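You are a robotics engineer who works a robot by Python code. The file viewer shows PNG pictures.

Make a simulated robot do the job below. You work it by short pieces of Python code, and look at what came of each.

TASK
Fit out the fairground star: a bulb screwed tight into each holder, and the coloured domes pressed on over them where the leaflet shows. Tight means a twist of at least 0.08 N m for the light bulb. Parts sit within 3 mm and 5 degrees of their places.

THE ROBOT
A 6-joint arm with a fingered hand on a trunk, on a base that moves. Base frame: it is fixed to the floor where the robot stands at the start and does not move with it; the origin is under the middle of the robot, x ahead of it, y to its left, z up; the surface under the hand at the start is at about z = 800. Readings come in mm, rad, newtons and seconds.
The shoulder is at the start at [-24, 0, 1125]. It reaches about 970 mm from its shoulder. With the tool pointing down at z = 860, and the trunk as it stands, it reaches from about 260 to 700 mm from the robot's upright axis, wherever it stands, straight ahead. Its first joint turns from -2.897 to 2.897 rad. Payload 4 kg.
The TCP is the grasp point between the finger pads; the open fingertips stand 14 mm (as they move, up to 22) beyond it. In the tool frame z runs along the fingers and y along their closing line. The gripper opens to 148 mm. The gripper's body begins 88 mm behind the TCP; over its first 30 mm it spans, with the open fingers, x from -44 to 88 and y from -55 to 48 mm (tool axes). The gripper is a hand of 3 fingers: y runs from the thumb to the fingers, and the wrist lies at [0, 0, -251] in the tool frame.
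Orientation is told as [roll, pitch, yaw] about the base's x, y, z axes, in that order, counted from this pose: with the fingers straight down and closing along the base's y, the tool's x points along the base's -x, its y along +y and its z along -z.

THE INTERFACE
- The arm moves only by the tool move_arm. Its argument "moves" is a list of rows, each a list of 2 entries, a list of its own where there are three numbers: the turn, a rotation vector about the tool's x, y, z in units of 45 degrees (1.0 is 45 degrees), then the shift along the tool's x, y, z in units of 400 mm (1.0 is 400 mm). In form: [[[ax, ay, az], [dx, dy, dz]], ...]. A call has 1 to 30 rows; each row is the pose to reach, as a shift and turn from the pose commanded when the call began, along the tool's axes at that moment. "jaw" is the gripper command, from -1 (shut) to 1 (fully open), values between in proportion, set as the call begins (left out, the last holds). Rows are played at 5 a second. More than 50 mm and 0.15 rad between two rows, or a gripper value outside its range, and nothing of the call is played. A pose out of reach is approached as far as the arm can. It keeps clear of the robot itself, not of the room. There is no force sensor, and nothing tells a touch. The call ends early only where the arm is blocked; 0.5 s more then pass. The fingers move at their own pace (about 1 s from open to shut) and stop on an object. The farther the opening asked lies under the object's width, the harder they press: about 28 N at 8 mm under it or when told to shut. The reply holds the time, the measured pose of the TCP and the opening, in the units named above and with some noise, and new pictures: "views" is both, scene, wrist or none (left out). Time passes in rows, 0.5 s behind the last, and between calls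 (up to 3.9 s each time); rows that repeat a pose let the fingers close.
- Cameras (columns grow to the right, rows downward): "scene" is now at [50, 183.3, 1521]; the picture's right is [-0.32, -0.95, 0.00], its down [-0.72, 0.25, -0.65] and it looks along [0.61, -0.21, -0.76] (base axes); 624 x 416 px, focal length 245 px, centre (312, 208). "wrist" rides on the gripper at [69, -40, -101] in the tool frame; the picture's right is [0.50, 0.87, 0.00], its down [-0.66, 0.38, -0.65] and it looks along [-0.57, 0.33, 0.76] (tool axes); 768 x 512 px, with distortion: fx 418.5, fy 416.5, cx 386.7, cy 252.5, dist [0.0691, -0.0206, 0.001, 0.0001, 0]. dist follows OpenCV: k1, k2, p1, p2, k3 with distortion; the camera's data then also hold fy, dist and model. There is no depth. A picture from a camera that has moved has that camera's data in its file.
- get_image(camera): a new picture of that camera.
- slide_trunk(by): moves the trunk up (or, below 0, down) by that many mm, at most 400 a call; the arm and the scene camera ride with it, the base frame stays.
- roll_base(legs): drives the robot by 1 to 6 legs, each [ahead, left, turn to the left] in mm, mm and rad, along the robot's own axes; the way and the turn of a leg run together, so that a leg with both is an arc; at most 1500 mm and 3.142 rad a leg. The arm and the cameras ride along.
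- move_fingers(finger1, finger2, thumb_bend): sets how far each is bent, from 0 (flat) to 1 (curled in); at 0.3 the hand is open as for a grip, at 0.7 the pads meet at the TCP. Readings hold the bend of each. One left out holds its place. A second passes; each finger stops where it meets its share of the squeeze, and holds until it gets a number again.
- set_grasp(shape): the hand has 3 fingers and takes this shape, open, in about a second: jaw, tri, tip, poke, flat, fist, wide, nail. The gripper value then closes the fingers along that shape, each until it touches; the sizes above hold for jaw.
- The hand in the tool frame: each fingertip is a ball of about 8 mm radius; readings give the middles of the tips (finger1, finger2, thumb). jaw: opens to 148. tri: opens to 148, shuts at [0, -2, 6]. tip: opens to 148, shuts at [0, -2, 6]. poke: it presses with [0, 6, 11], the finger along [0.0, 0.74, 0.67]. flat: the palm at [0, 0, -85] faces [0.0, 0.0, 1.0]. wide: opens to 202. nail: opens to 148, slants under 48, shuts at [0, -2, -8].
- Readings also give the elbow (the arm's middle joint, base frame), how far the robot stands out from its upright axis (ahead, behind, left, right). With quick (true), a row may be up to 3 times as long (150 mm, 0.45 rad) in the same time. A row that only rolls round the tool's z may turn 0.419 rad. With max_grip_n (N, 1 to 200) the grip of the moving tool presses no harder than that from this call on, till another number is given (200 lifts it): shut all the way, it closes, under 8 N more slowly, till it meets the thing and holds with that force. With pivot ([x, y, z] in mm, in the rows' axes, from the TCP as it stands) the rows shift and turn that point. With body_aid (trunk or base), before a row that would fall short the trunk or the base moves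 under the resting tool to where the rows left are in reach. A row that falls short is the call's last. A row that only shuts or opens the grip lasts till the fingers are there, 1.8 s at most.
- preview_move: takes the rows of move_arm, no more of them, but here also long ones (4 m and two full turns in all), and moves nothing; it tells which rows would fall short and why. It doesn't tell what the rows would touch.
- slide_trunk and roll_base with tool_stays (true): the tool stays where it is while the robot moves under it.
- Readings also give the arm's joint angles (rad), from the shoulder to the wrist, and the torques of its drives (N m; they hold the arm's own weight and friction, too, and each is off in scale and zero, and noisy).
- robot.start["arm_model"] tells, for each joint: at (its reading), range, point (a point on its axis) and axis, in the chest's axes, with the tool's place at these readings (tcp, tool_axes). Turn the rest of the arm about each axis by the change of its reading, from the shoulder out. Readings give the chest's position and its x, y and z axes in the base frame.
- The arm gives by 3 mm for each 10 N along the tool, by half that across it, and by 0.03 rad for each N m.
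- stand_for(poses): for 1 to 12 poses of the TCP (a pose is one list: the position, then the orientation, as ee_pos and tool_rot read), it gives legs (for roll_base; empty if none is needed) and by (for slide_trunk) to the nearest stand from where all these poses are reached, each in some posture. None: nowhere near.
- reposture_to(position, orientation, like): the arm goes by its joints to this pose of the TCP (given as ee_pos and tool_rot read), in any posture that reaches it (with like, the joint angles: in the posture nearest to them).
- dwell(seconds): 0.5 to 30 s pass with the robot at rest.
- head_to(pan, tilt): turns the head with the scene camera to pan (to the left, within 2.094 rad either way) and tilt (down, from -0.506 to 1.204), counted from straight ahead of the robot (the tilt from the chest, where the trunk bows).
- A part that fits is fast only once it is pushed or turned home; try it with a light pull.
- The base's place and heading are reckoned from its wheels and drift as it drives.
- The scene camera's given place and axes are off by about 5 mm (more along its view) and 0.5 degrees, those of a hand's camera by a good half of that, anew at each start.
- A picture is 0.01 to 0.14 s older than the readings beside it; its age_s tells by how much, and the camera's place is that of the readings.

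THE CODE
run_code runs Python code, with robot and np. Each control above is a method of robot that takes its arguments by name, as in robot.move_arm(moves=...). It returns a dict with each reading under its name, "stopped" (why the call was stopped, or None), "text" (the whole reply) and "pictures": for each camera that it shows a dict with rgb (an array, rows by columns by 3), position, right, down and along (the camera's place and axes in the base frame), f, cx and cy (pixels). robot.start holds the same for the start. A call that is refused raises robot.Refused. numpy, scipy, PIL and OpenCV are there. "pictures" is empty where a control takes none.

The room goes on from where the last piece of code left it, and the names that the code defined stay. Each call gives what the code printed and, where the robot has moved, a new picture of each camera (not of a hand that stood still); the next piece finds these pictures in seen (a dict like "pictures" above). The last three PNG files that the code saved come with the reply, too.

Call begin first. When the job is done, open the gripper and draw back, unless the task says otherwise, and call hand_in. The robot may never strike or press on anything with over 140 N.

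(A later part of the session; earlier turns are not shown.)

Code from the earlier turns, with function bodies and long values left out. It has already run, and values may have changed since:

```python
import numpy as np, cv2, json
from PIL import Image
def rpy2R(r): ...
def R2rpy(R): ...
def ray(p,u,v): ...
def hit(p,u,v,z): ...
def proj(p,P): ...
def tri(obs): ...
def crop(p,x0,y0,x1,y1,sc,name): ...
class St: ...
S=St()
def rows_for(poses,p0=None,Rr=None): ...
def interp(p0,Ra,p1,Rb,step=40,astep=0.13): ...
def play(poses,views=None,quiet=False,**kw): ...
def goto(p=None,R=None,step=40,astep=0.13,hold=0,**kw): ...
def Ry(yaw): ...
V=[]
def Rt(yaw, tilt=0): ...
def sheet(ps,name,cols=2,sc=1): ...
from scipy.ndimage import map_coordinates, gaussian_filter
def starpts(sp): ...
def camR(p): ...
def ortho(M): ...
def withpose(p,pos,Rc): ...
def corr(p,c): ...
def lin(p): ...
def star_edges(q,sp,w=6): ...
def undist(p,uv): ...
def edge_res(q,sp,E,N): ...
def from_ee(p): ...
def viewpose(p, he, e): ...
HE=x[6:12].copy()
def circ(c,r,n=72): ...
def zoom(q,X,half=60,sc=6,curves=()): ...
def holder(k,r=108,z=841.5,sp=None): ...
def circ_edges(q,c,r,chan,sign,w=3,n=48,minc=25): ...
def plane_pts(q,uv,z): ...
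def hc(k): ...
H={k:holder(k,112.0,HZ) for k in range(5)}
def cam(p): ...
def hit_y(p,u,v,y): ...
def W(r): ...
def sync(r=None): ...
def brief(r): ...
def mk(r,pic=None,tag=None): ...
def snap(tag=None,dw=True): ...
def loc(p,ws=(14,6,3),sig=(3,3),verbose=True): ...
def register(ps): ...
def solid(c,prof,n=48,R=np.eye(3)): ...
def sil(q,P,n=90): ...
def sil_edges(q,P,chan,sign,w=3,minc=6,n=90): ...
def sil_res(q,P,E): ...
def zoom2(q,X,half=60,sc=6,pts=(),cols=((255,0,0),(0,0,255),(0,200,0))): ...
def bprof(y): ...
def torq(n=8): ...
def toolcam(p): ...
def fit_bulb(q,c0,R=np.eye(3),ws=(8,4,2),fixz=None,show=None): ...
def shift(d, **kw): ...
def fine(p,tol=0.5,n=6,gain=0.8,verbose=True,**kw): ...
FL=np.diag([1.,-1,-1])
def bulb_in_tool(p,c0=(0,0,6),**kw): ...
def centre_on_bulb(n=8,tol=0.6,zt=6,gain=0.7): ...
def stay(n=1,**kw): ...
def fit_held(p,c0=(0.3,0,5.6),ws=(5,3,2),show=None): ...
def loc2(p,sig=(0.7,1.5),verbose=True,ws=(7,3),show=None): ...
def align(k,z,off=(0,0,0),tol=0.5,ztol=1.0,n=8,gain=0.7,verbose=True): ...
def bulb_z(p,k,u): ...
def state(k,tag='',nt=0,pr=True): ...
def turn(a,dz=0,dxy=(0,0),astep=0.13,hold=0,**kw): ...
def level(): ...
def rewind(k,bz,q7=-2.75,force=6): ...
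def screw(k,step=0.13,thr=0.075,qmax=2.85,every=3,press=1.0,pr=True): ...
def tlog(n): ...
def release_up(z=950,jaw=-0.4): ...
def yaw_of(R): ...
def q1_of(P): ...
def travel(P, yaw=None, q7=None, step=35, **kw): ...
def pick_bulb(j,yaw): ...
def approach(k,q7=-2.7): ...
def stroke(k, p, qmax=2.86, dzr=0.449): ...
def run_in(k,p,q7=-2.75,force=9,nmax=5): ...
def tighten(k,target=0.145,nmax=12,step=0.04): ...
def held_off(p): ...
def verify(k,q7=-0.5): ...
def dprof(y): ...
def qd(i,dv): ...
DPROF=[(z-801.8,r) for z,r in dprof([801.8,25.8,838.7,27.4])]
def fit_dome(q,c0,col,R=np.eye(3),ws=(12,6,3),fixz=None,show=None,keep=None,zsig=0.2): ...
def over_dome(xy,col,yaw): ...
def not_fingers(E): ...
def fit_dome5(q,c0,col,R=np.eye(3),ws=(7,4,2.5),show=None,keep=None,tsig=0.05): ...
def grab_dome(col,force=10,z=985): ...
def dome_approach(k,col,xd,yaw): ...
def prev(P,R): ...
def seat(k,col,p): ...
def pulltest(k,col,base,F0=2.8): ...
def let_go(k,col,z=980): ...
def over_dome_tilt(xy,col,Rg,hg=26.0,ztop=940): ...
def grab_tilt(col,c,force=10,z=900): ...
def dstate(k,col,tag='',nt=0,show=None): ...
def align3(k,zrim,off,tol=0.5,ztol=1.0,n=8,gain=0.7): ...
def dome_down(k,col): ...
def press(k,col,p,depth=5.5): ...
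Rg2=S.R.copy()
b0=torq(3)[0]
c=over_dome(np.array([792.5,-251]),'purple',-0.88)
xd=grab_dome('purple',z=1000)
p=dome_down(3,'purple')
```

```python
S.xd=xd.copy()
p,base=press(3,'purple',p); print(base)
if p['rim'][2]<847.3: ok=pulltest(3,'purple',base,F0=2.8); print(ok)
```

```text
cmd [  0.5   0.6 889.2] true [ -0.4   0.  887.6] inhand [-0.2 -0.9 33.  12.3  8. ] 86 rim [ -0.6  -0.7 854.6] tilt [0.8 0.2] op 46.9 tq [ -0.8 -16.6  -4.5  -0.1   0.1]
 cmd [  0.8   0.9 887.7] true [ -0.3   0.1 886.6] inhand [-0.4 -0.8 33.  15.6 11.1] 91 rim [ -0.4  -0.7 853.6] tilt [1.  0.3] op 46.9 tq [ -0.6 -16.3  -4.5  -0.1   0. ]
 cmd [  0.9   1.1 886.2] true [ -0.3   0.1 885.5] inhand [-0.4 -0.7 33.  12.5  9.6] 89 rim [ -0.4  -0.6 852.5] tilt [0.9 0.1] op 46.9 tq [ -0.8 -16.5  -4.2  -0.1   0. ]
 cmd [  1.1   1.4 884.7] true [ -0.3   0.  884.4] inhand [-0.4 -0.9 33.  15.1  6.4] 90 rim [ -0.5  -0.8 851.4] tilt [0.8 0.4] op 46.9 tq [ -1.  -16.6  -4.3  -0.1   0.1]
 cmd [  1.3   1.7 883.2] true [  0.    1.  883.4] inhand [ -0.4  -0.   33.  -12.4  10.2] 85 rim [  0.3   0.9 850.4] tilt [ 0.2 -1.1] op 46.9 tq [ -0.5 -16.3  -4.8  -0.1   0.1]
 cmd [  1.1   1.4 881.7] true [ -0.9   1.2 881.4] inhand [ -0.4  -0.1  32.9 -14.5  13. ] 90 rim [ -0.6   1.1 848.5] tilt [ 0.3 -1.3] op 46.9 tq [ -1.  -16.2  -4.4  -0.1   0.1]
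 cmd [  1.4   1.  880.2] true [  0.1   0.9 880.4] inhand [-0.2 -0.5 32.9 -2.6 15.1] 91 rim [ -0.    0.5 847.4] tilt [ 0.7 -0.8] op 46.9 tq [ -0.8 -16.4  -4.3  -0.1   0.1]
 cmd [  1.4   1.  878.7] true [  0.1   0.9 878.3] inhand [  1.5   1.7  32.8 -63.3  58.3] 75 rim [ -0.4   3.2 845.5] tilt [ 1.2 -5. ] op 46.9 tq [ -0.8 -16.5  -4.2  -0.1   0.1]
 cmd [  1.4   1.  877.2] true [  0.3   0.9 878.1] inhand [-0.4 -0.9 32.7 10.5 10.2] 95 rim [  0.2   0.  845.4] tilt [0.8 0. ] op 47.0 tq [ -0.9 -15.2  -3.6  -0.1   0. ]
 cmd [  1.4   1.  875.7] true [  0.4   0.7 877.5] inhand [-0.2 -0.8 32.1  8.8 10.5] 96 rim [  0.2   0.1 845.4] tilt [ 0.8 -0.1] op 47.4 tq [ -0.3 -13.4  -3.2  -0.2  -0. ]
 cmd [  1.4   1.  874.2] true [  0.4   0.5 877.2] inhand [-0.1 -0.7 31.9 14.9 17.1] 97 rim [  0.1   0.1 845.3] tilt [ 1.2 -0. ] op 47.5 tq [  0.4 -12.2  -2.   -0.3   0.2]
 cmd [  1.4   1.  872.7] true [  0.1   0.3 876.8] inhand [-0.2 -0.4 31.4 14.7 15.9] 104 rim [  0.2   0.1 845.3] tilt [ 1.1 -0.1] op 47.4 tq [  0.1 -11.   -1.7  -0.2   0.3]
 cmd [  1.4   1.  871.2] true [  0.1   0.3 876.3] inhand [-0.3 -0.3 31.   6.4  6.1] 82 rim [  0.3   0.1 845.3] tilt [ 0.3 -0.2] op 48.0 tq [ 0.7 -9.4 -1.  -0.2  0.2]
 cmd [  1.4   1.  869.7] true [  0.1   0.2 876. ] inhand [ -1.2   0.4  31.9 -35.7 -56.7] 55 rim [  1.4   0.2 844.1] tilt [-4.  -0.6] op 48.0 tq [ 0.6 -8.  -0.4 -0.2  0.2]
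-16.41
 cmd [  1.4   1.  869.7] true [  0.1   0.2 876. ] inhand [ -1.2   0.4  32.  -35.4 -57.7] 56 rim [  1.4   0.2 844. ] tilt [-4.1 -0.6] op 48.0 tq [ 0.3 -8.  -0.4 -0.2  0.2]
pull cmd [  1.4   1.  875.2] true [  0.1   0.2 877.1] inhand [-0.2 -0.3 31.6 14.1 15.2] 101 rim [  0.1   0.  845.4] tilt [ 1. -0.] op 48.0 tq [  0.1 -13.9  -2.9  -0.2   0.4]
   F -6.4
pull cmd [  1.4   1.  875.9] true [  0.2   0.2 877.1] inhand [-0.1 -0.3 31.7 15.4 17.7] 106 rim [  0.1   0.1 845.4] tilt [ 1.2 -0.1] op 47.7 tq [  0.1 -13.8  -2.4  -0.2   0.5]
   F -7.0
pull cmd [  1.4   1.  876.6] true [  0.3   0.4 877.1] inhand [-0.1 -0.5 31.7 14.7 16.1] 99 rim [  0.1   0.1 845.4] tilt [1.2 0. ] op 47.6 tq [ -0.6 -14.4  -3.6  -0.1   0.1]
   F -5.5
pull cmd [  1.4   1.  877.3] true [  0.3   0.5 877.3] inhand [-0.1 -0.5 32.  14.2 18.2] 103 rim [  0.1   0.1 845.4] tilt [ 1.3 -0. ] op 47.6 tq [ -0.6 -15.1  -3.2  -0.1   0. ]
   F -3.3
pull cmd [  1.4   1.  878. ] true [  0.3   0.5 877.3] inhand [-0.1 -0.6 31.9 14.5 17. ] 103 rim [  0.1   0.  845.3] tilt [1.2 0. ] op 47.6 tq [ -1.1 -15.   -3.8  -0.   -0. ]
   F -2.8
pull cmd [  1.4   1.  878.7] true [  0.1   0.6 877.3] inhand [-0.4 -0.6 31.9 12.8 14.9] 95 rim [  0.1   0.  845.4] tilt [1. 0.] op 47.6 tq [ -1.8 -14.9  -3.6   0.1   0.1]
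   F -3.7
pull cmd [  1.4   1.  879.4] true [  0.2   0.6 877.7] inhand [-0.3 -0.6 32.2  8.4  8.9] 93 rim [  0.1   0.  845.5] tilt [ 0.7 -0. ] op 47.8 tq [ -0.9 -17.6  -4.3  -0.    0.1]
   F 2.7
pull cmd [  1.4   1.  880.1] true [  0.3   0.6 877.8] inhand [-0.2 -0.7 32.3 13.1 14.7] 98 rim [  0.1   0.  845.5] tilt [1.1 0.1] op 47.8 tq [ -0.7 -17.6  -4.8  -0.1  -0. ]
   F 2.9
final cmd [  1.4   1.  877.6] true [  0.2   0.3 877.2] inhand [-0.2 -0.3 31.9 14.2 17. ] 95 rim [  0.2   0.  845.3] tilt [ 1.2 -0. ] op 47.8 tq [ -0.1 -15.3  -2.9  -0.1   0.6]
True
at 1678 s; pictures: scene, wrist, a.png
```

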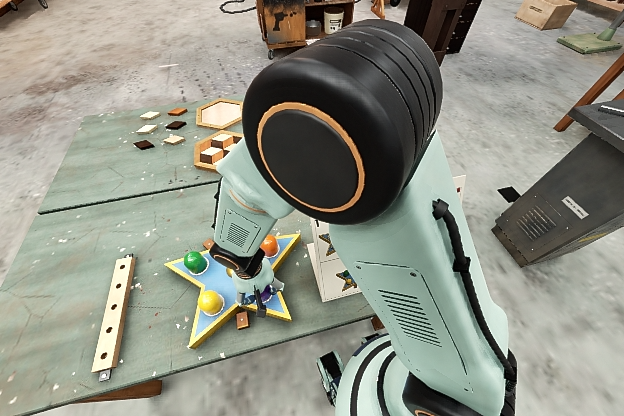

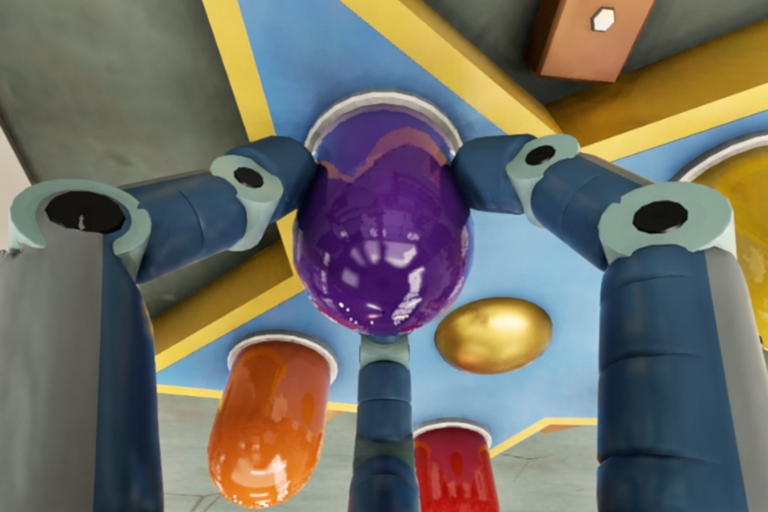

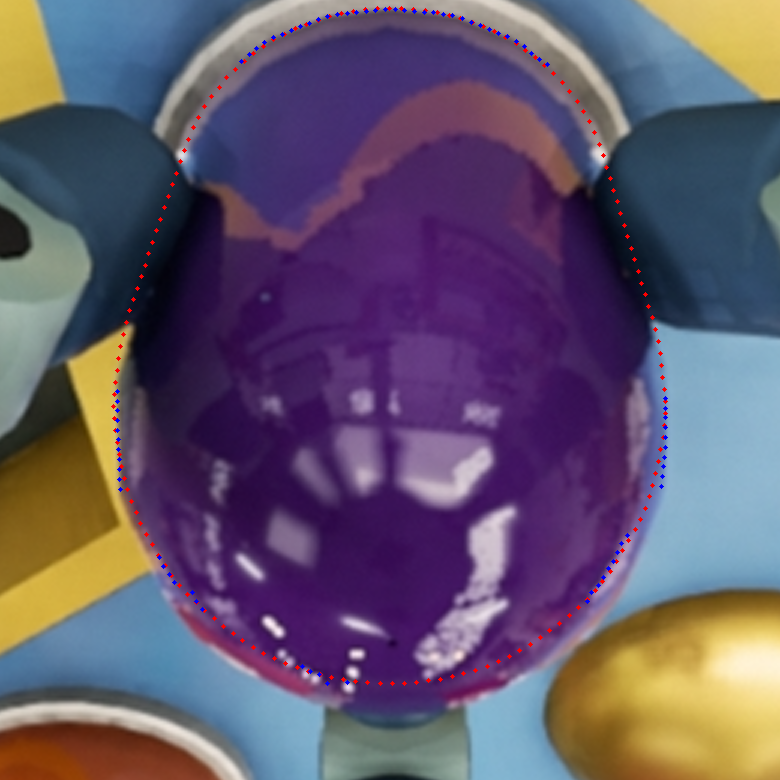

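```python
let_go(3,'purple',z=985)
def recheck(k,col,yaw=-0.56):
    S.Rd=FL; S.xd=np.array([0,0,33.5,0,0.])
    travel([*H[k][:2],975],yaw=yaw,jaw=-0.03,quiet=True); level()
    align3(k,905,S.xd,tol=1.5,ztol=3,n=4)
    sync(); goto(S.p+[0,0,-53],step=7,quiet=True)
    align3(k,845.5,S.xd,tol=0.6,ztol=1.0,n=8)
    b=torq(5)[0]
    stay(3,jaw=-0.22,max_grip_n=4); stay(8,jaw=-1,max_grip_n=5)
    p=dstate(k,col,'grip',nt=3); z0=p['true'][2]; arm=(np.linalg.norm(H[k][:2]-np.array(S.last['chest position'][:2]))-30)/1000
    ok=False
    for i in range(8):
        goto(S.p+[0,0,0.7],quiet=True); p=dstate(k,col,'pull',nt=4); F=(b[1]-p['t'][1])/arm; print('   F %.1f'%F, 'elbow torque change %.1f'%(b[3]-p['t'][3]))
        if p['rim'][2]>847.2: print('CAME UP'); break
        if F>2.8 and i>=2: ok=True; break
    if ok: goto(S.p+[0,0,-0.7*(i+1)],quiet=True); dstate(k,col,'final')
    return ok
ok=recheck(4,'orange'); print(ok)
```

```text
left at [  0.3    0.18 845.34] [6.2 3.2] 101
t 1685.1 pos [468.8 -23.2 985.2] rot [ 0.003  0.004 -0.499] open 71.6 q7 -0.271 tq [-0.58, -14.21, 0.22, -6.03, -0.06, 0.16, 0.12] stopped None
align [[-0.5, -1.6, 38.2], [-0.1, -0.7, 9.7], [-1.6, -1.0, 4.1], [1.2, 0.5, 1.3]]
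align [[1.8, -1.3, 8.2], [0.9, 0.3, 3.0], [-0.6, -0.3, 1.2], [-0.3, 0.4, 0.2]]
grip cmd [ -0.5  -0.2 878.9] true [ -0.3   0.2 878.5] inhand [-0.5  0.1 33.   6.6 11.1] 114 rim [  0.1  -0.  845.5] tilt [ 0.8 -0.1] op 44.5 tq [ -0.5 -18.9  -5.2  -0.   -0.1]
pull cmd [ -0.5  -0.2 879.6] true [ -0.3   0.1 878.9] inhand [-0.6  0.1 33.4  6.6 12.8] 115 rim [  0.1  -0.1 845.5] tilt [ 0.9 -0.1] op 44.6 tq [ -0.5 -20.5  -5.7  -0.1  -0. ]
   F 2.2 elbow torque change 0.7
pull cmd [ -0.5  -0.2 880.3] true [ -0.3   0.1 878.9] inhand [-0.6  0.1 33.4  7.3 13.3] 114 rim [  0.1  -0.1 845.5] tilt [ 1. -0.] op 44.6 tq [ -0.5 -20.6  -6.   -0.1  -0.1]
   F 2.5 elbow torque change 0.9
pull cmd [ -0.5  -0.2 881. ] true [ -0.2   0.4 879.5] inhand [-0.6 -0.1 33.9  6.6 11.2] 119 rim [  0.1  -0.1 845.6] tilt [ 0.9 -0. ] op 45.1 tq [ -0.7 -22.3  -6.8  -0.1  -0.1]
   F 6.2 elbow torque change 1.7
final cmd [ -0.5  -0.2 878.9] true [  0.    0.2 878.8] inhand [-0.3 -0.2 33.3  6.9 10.9] 114 rim [  0.2  -0.1 845.5] tilt [ 0.8 -0. ] op 45.1 tq [ -1.  -20.7  -5.8  -0.2  -0.3]
True
at 1708 s; pictures: scene, wrist, a.png
```

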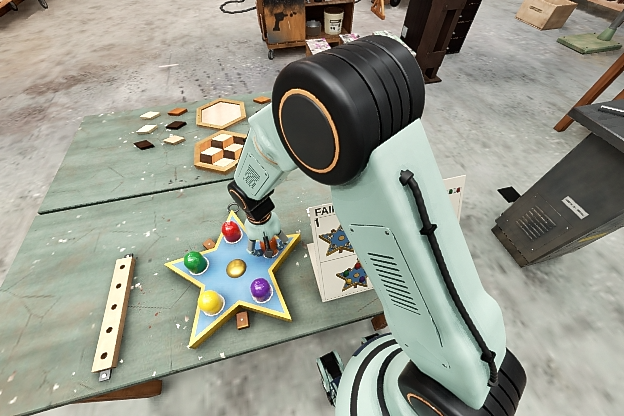

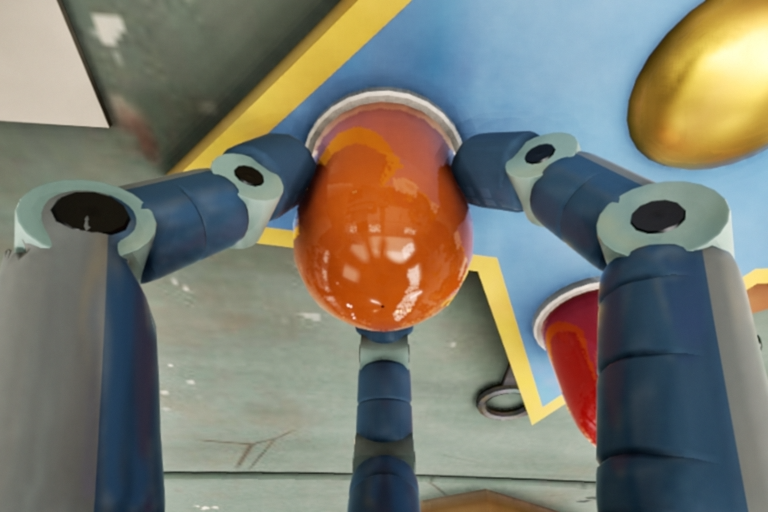

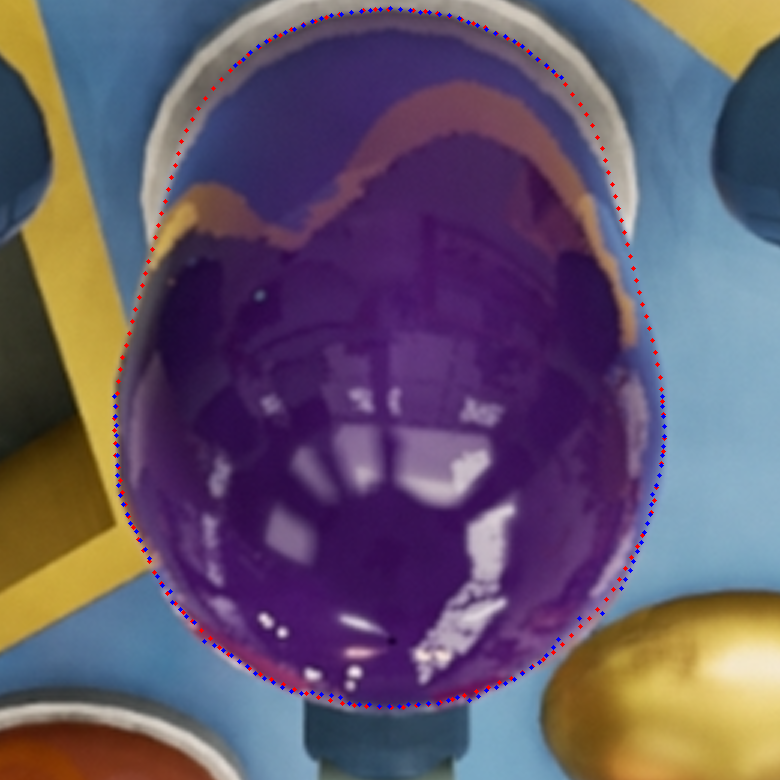

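```python
goto(S.p+[0,0,-1.0],quiet=True); let_go(4,'orange',z=980)
ok=recheck(0,'red',yaw=-0.9); print(ok)
```

```text
left at [  0.17  -0.04 845.43] [ 1.9 15.6] 118
t 1716.1 pos [590.9 -77.6 981.2] rot [ 0.     0.002 -0.558] open 70.0 q7 -0.518 tq [-0.86, -17.79, -0.32, -6.01, -0.11, 0.11, 0.22] stopped None
align [[0.8, -0.9, 37.1], [1.3, 0.0, 10.2], [0.1, 0.1, 3.9], [-0.0, 0.1, 0.6]]
align [[-1.8, 0.8, 6.7], [-0.5, 1.4, 1.9], [0.0, 0.1, 1.0], [-0.1, 0.1, 1.1], [0.0, 0.0, -0.1]]
grip cmd [  1.2  -0.1 878.3] true [  0.1   0.2 878.6] inhand [ 0.  -0.3 32.3  2.5 -3.2] 112 rim [ -0.1  -0.  846.3] tilt [-0.1  0.3] op 48.5 tq [ -1.1 -24.1  -6.   -0.1   0.2]
pull cmd [  1.2  -0.1 879. ] true [  0.8   0.  879. ] inhand [  0.6  -0.8  32.2   0.6 -16.3] 102 rim [ -0.1  -0.  846.8] tilt [-0.8  0.9] op 47.9 tq [ -0.1 -25.3  -7.3  -0.4  -0.2]
   F 2.4 elbow torque change 0.9
pull cmd [  1.2  -0.1 879.7] true [  0.8  -0.  879.1] inhand [  0.7  -0.8  32.4   2.5 -14.5] 105 rim [ -0.1  -0.  846.7] tilt [-0.6  0.8] op 47.5 tq [ -0.4 -25.   -7.3  -0.3  -0.2]
   F 2.0 elbow torque change 0.9
pull cmd [  1.2  -0.1 880.4] true [  0.6  -0.1 879.4] inhand [  0.6  -0.5  32.7   1.5 -13.2] 108 rim [ -0.1  -0.  846.6] tilt [-0.5  0.8] op 47.5 tq [ -0.5 -25.   -6.9  -0.3   0.2]
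   F 2.0 elbow torque change 0.5
pull cmd [  1.2  -0.1 881.1] true [  0.4  -0.4 879.9] inhand [  0.7  -0.2  33.3   0.5 -10.5] 107 rim [ -0.1   0.  846.7] tilt [-0.4  0.5] op 47.5 tq [  0.3 -26.2  -7.   -0.5   0.5]
   F 4.0 elbow torque change 0.6
final cmd [  1.2  -0.1 878.3] true [  0.2   0.  879.2] inhand [ 0.2 -0.3 32.9  4.  -2.6] 107 rim [ -0.1  -0.  846.3] tilt [-0.1  0.3] op 47.5 tq [ -1.4 -24.   -5.3  -0.2   0.4]
True
at 1741 s; pictures: scene, wrist, a.png
```

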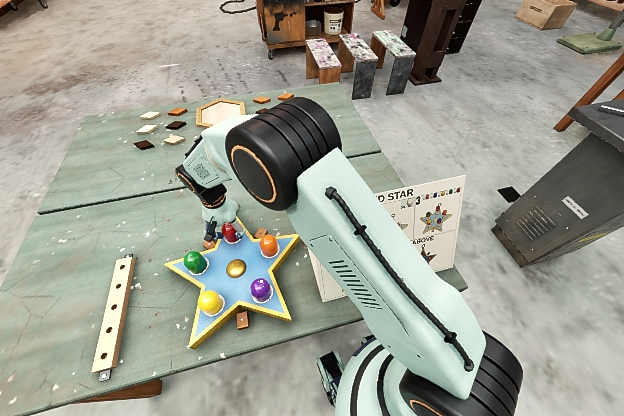

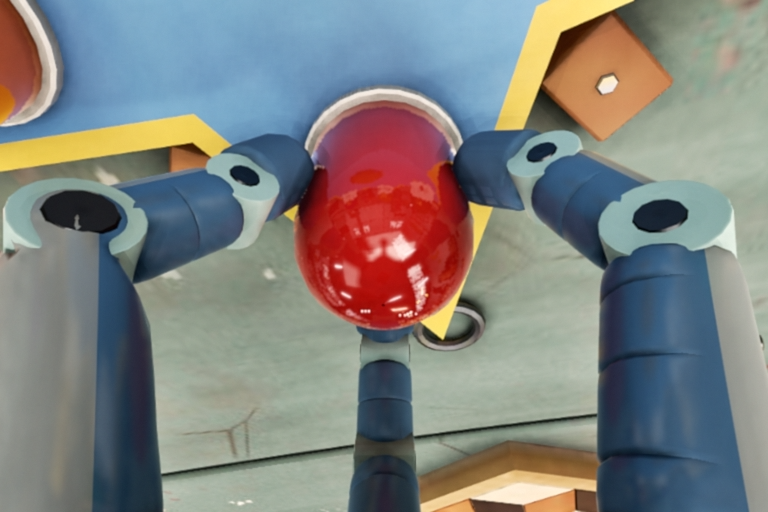

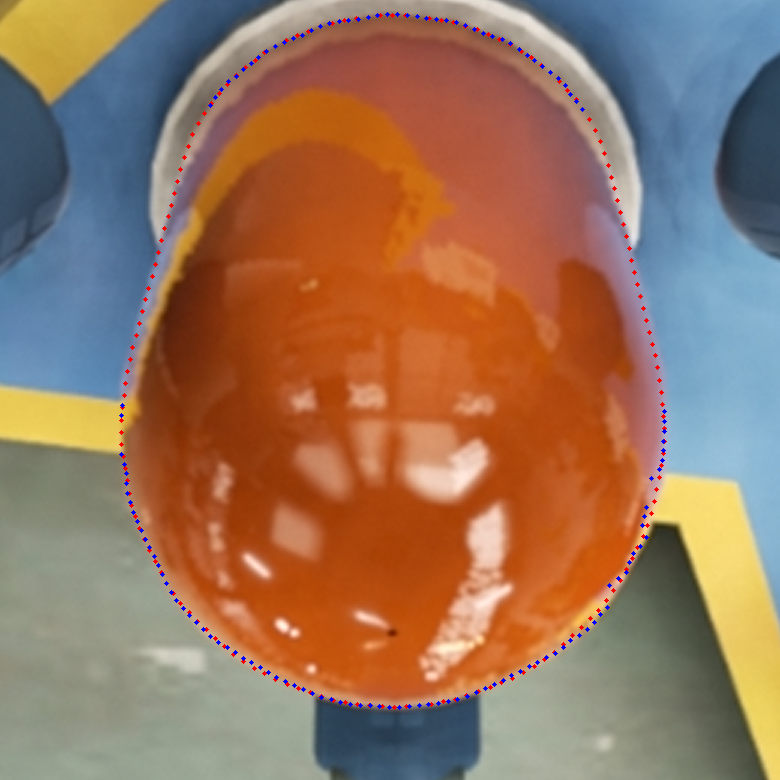

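```python
def apex(p,k):
    if 'e' not in p: loc2(p,verbose=False)
    q=viewpose(p,HE,p['e']); u=proj(q,[*H[k][:2],909.6])[0]
    g=lin(p).sum(2); g=gaussian_filter(g,2.0)-gaussian_filter(g,0.6)
    x0,y0=int(round(u[0])),int(round(u[1])); w=g[y0-5:y0+6,x0-4:x0+5]; j,i=np.unravel_index(w.argmax(),w.shape); i+=x0-4; j+=y0-5
    dx=0.5*(g[j,i-1]-g[j,i+1])/(g[j,i-1]-2*g[j,i]+g[j,i+1]); dy=0.5*(g[j-1,i]-g[j+1,i])/(g[j-1,i]-2*g[j,i]+g[j+1,i])
    z,lat=bulb_z(p,k,(i+dx,j+dy)); return round(z,2),round(lat,2),round(p['true'][2],1)
for p in V[-8:]: print(apex(p,0),p['r']['opening'])
print('orange'); 
for p in V[-24:-14]:
    if np.linalg.norm(p['ee'][:2]-H[4][:2])<4 and p['ee'][2]<885: print(apex(p,4),p['r']['opening'])
```

```text
(np.float64(909.78), np.float64(-0.09), np.float64(880.1)) 70.0
(np.float64(909.73), np.float64(-0.15), np.float64(878.9)) 70.0
(np.float64(909.69), np.float64(-0.17), np.float64(878.6)) 48.5
(np.float64(909.72), np.float64(-0.16), np.float64(879.0)) 47.9
(np.float64(909.65), np.float64(-0.03), np.float64(879.1)) 47.5
(np.float64(909.7), np.float64(0.02), np.float64(879.4)) 47.5
(np.float64(909.74), np.float64(-0.15), np.float64(879.9)) 47.5
(np.float64(909.65), np.float64(-0.03), np.float64(879.2)) 47.5
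orange
(np.float64(909.68), np.float64(-0.01), np.float64(882.0)) 71.7
(np.float64(909.75), np.float64(-0.02), np.float64(880.2)) 71.7
(np.float64(909.74), np.float64(-0.03), np.float64(879.2)) 71.7
(np.float64(909.63), np.float64(-0.03), np.float64(878.5)) 44.5
(np.float64(909.73), np.float64(-0.03), np.float64(878.9)) 44.6
(np.float64(909.74), np.float64(-0.03), np.float64(878.9)) 44.6
(np.float64(909.74), np.float64(-0.02), np.float64(879.5)) 45.1
(np.float64(909.65), np.float64(-0.11), np.float64(878.8)) 45.1
(np.float64(909.61), np.float64(-0.05), np.float64(877.9)) 69.9
at 1741 s; pictures: none, as the robot has not moved
```

```python
let_go(0,'red',z=1000)
travel([560,40,1040],yaw=-0.6,jaw=1,quiet=True)
sync(); goto([520,40,1060],Rt(-0.6,0.35)); a=snap(); loc2(a)
sync(); goto([540,60,1060],Ry(-0.6),quiet=True)
travel([470,60,1010],yaw=-0.75,quiet=True); b=snap(); loc2(b)
ims=[]
for pp in (a,b):
    q=viewpose(pp,HE,pp['e']); im=cv2.resize(pp['rgb'],None,fx=2,fy=2,interpolation=cv2.INTER_CUBIC)
    for k in range(5):
        for u in sil(q,solid([*H[k][:2],845.5],DPROF),50): cv2.circle(im,(int(round(2*u[0]+.5)),int(round(2*u[1]+.5))),2,(0,0,0),-1)
    ims.append(im[::-1,::-1])
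Image.fromarray(np.ascontiguousarray(ims[0])).save('a.png'); Image.fromarray(np.ascontiguousarray(ims[1])).save('b.png')
```

```text
left at [  0.03  -0.01 845.63] [ 7.5 13.4] 110
t 1748.0 pos [677.5  19.2 995.9] rot [ 0.001 -0.003 -0.899] open 71.5 q7 -0.099 tq [-0.82, -21.7, 0.09, -7.18, -0.12, 0.11, 0.16] stopped None
t 1750.2 pos [ 523.5   38.2 1060.3] rot [-0.178  0.304 -0.629] open 147.1 q7 -0.394 tq [-0.87, -18.72, 0.08, -6.69, 0.12, 0.39, 0.22] stopped None
loc2 [-0.55  0.28  0.75  0.63  0.2  -1.23] n 154 [(0, 48), (1, 47), (2, 41), (3, 46), (4, 47)] res 0.17
loc2 [-0.54 -0.79  0.55 -0.46 -1.64  0.65] n 135 [(0, 47), (1, 50), (2, 34), (3, 52), (4, 51)] res 0.15
at 1753 s; pictures: scene, wrist, a.png, b.png
```

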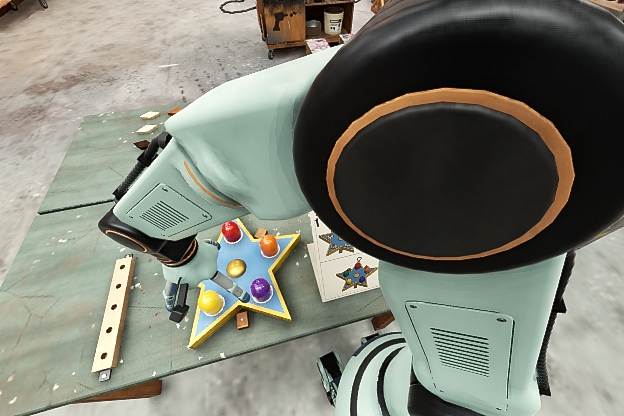

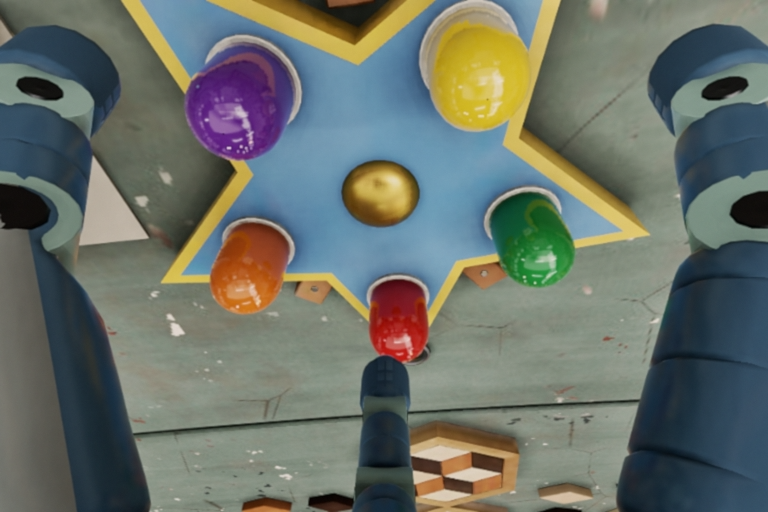

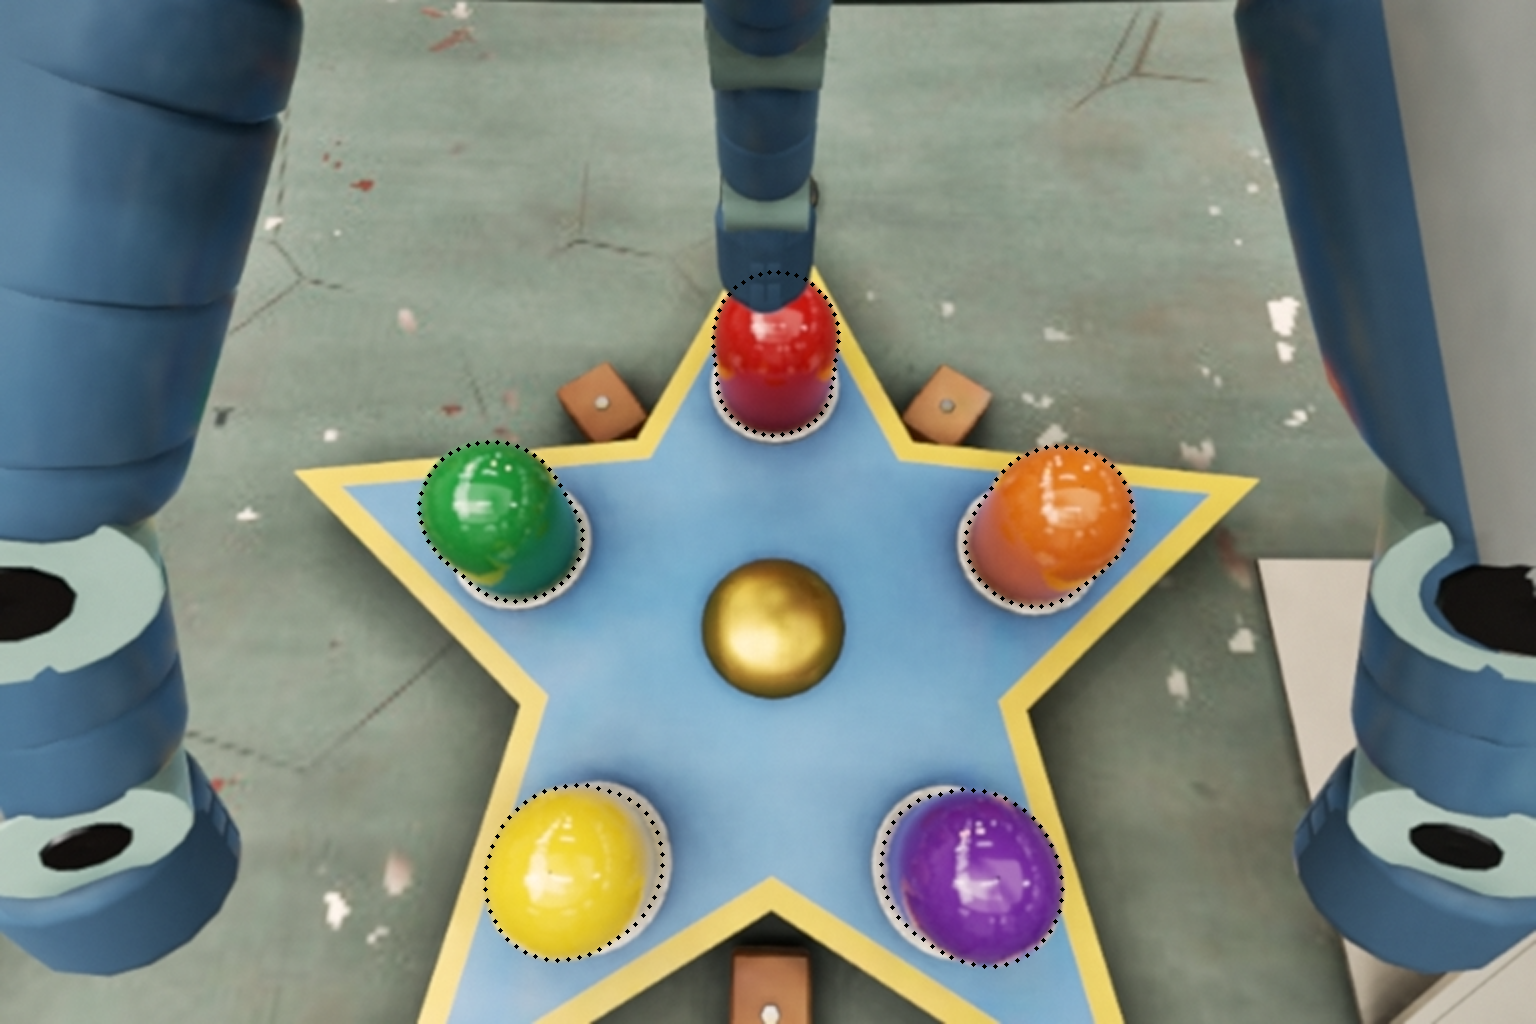

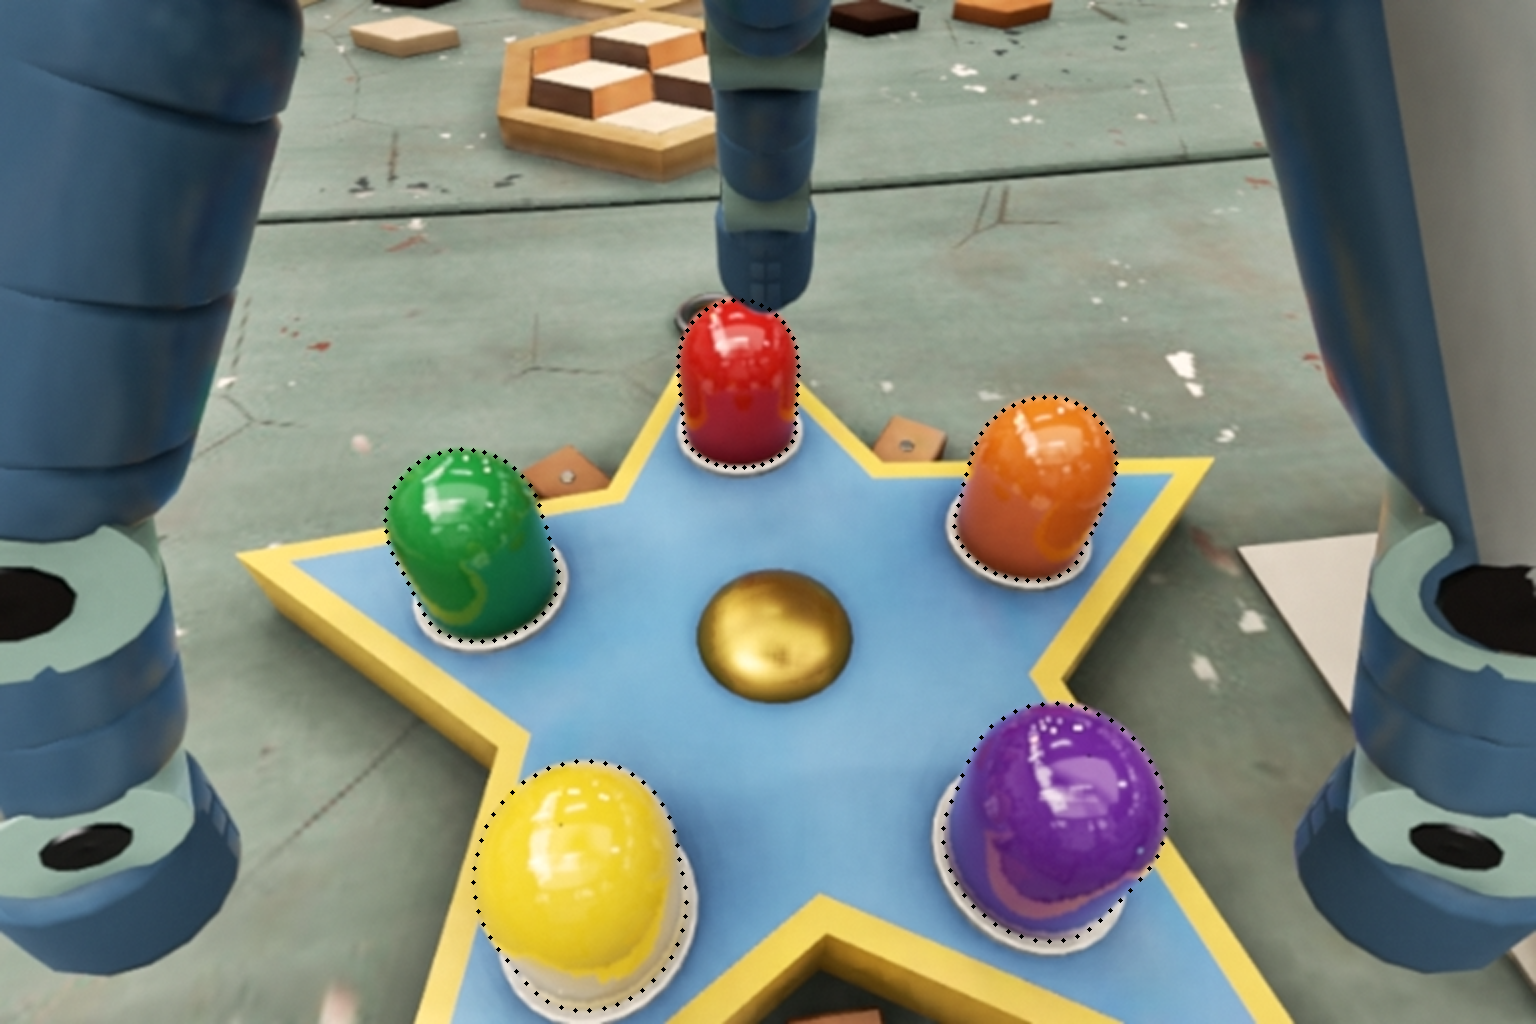

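```python
travel([540,60,1180],yaw=-0.6,quiet=True)
travel([560,-380,1180],yaw=-0.9,quiet=True)
r=robot.roll_base(legs=[[-130,0,0]]); S.last=r; sync(); print(r['stopped']); brief(r)
r=robot.head_to(pan=-0.1,tilt=0.85)
crop(r['pictures']['scene'],60,60,480,340,3,'a.png')
```

```text
None
t 1759.8 pos [ 430.8 -379.7 1179.9] rot [ 0.001 -0.002 -0.898] open 147.1 q7 -0.979 tq [0.89, -11.8, 0.05, -7.3, -0.19, 0.13, 0.22] stopped None
at 1761 s; pictures: scene, wrist, a.png
```

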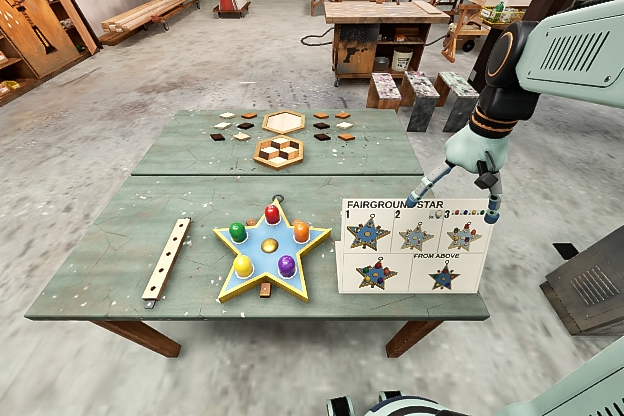

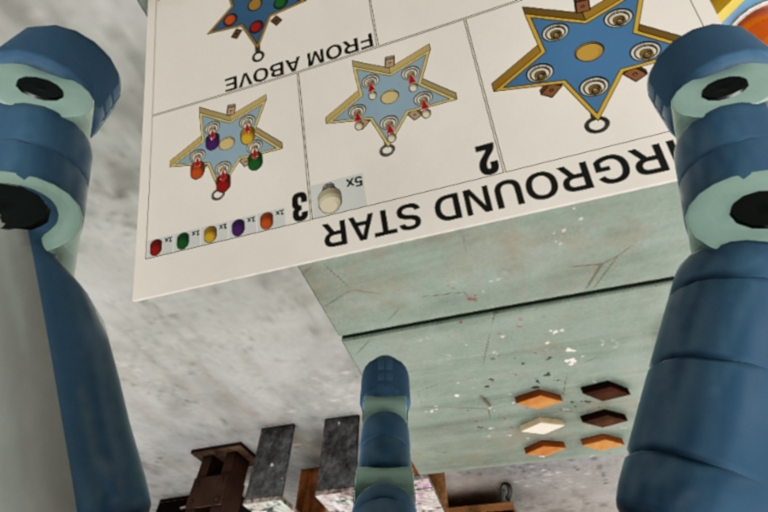

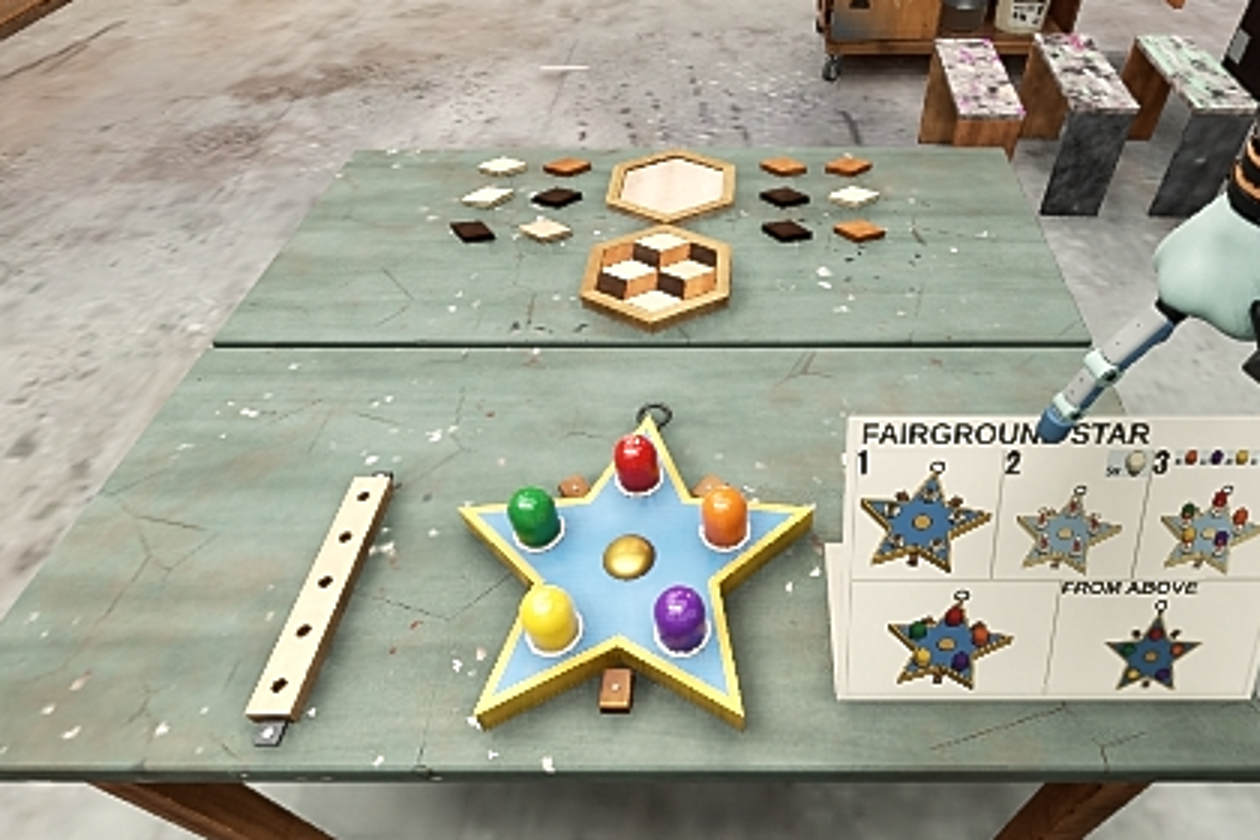

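Request:
hand_in()

```text
Handed in.
```

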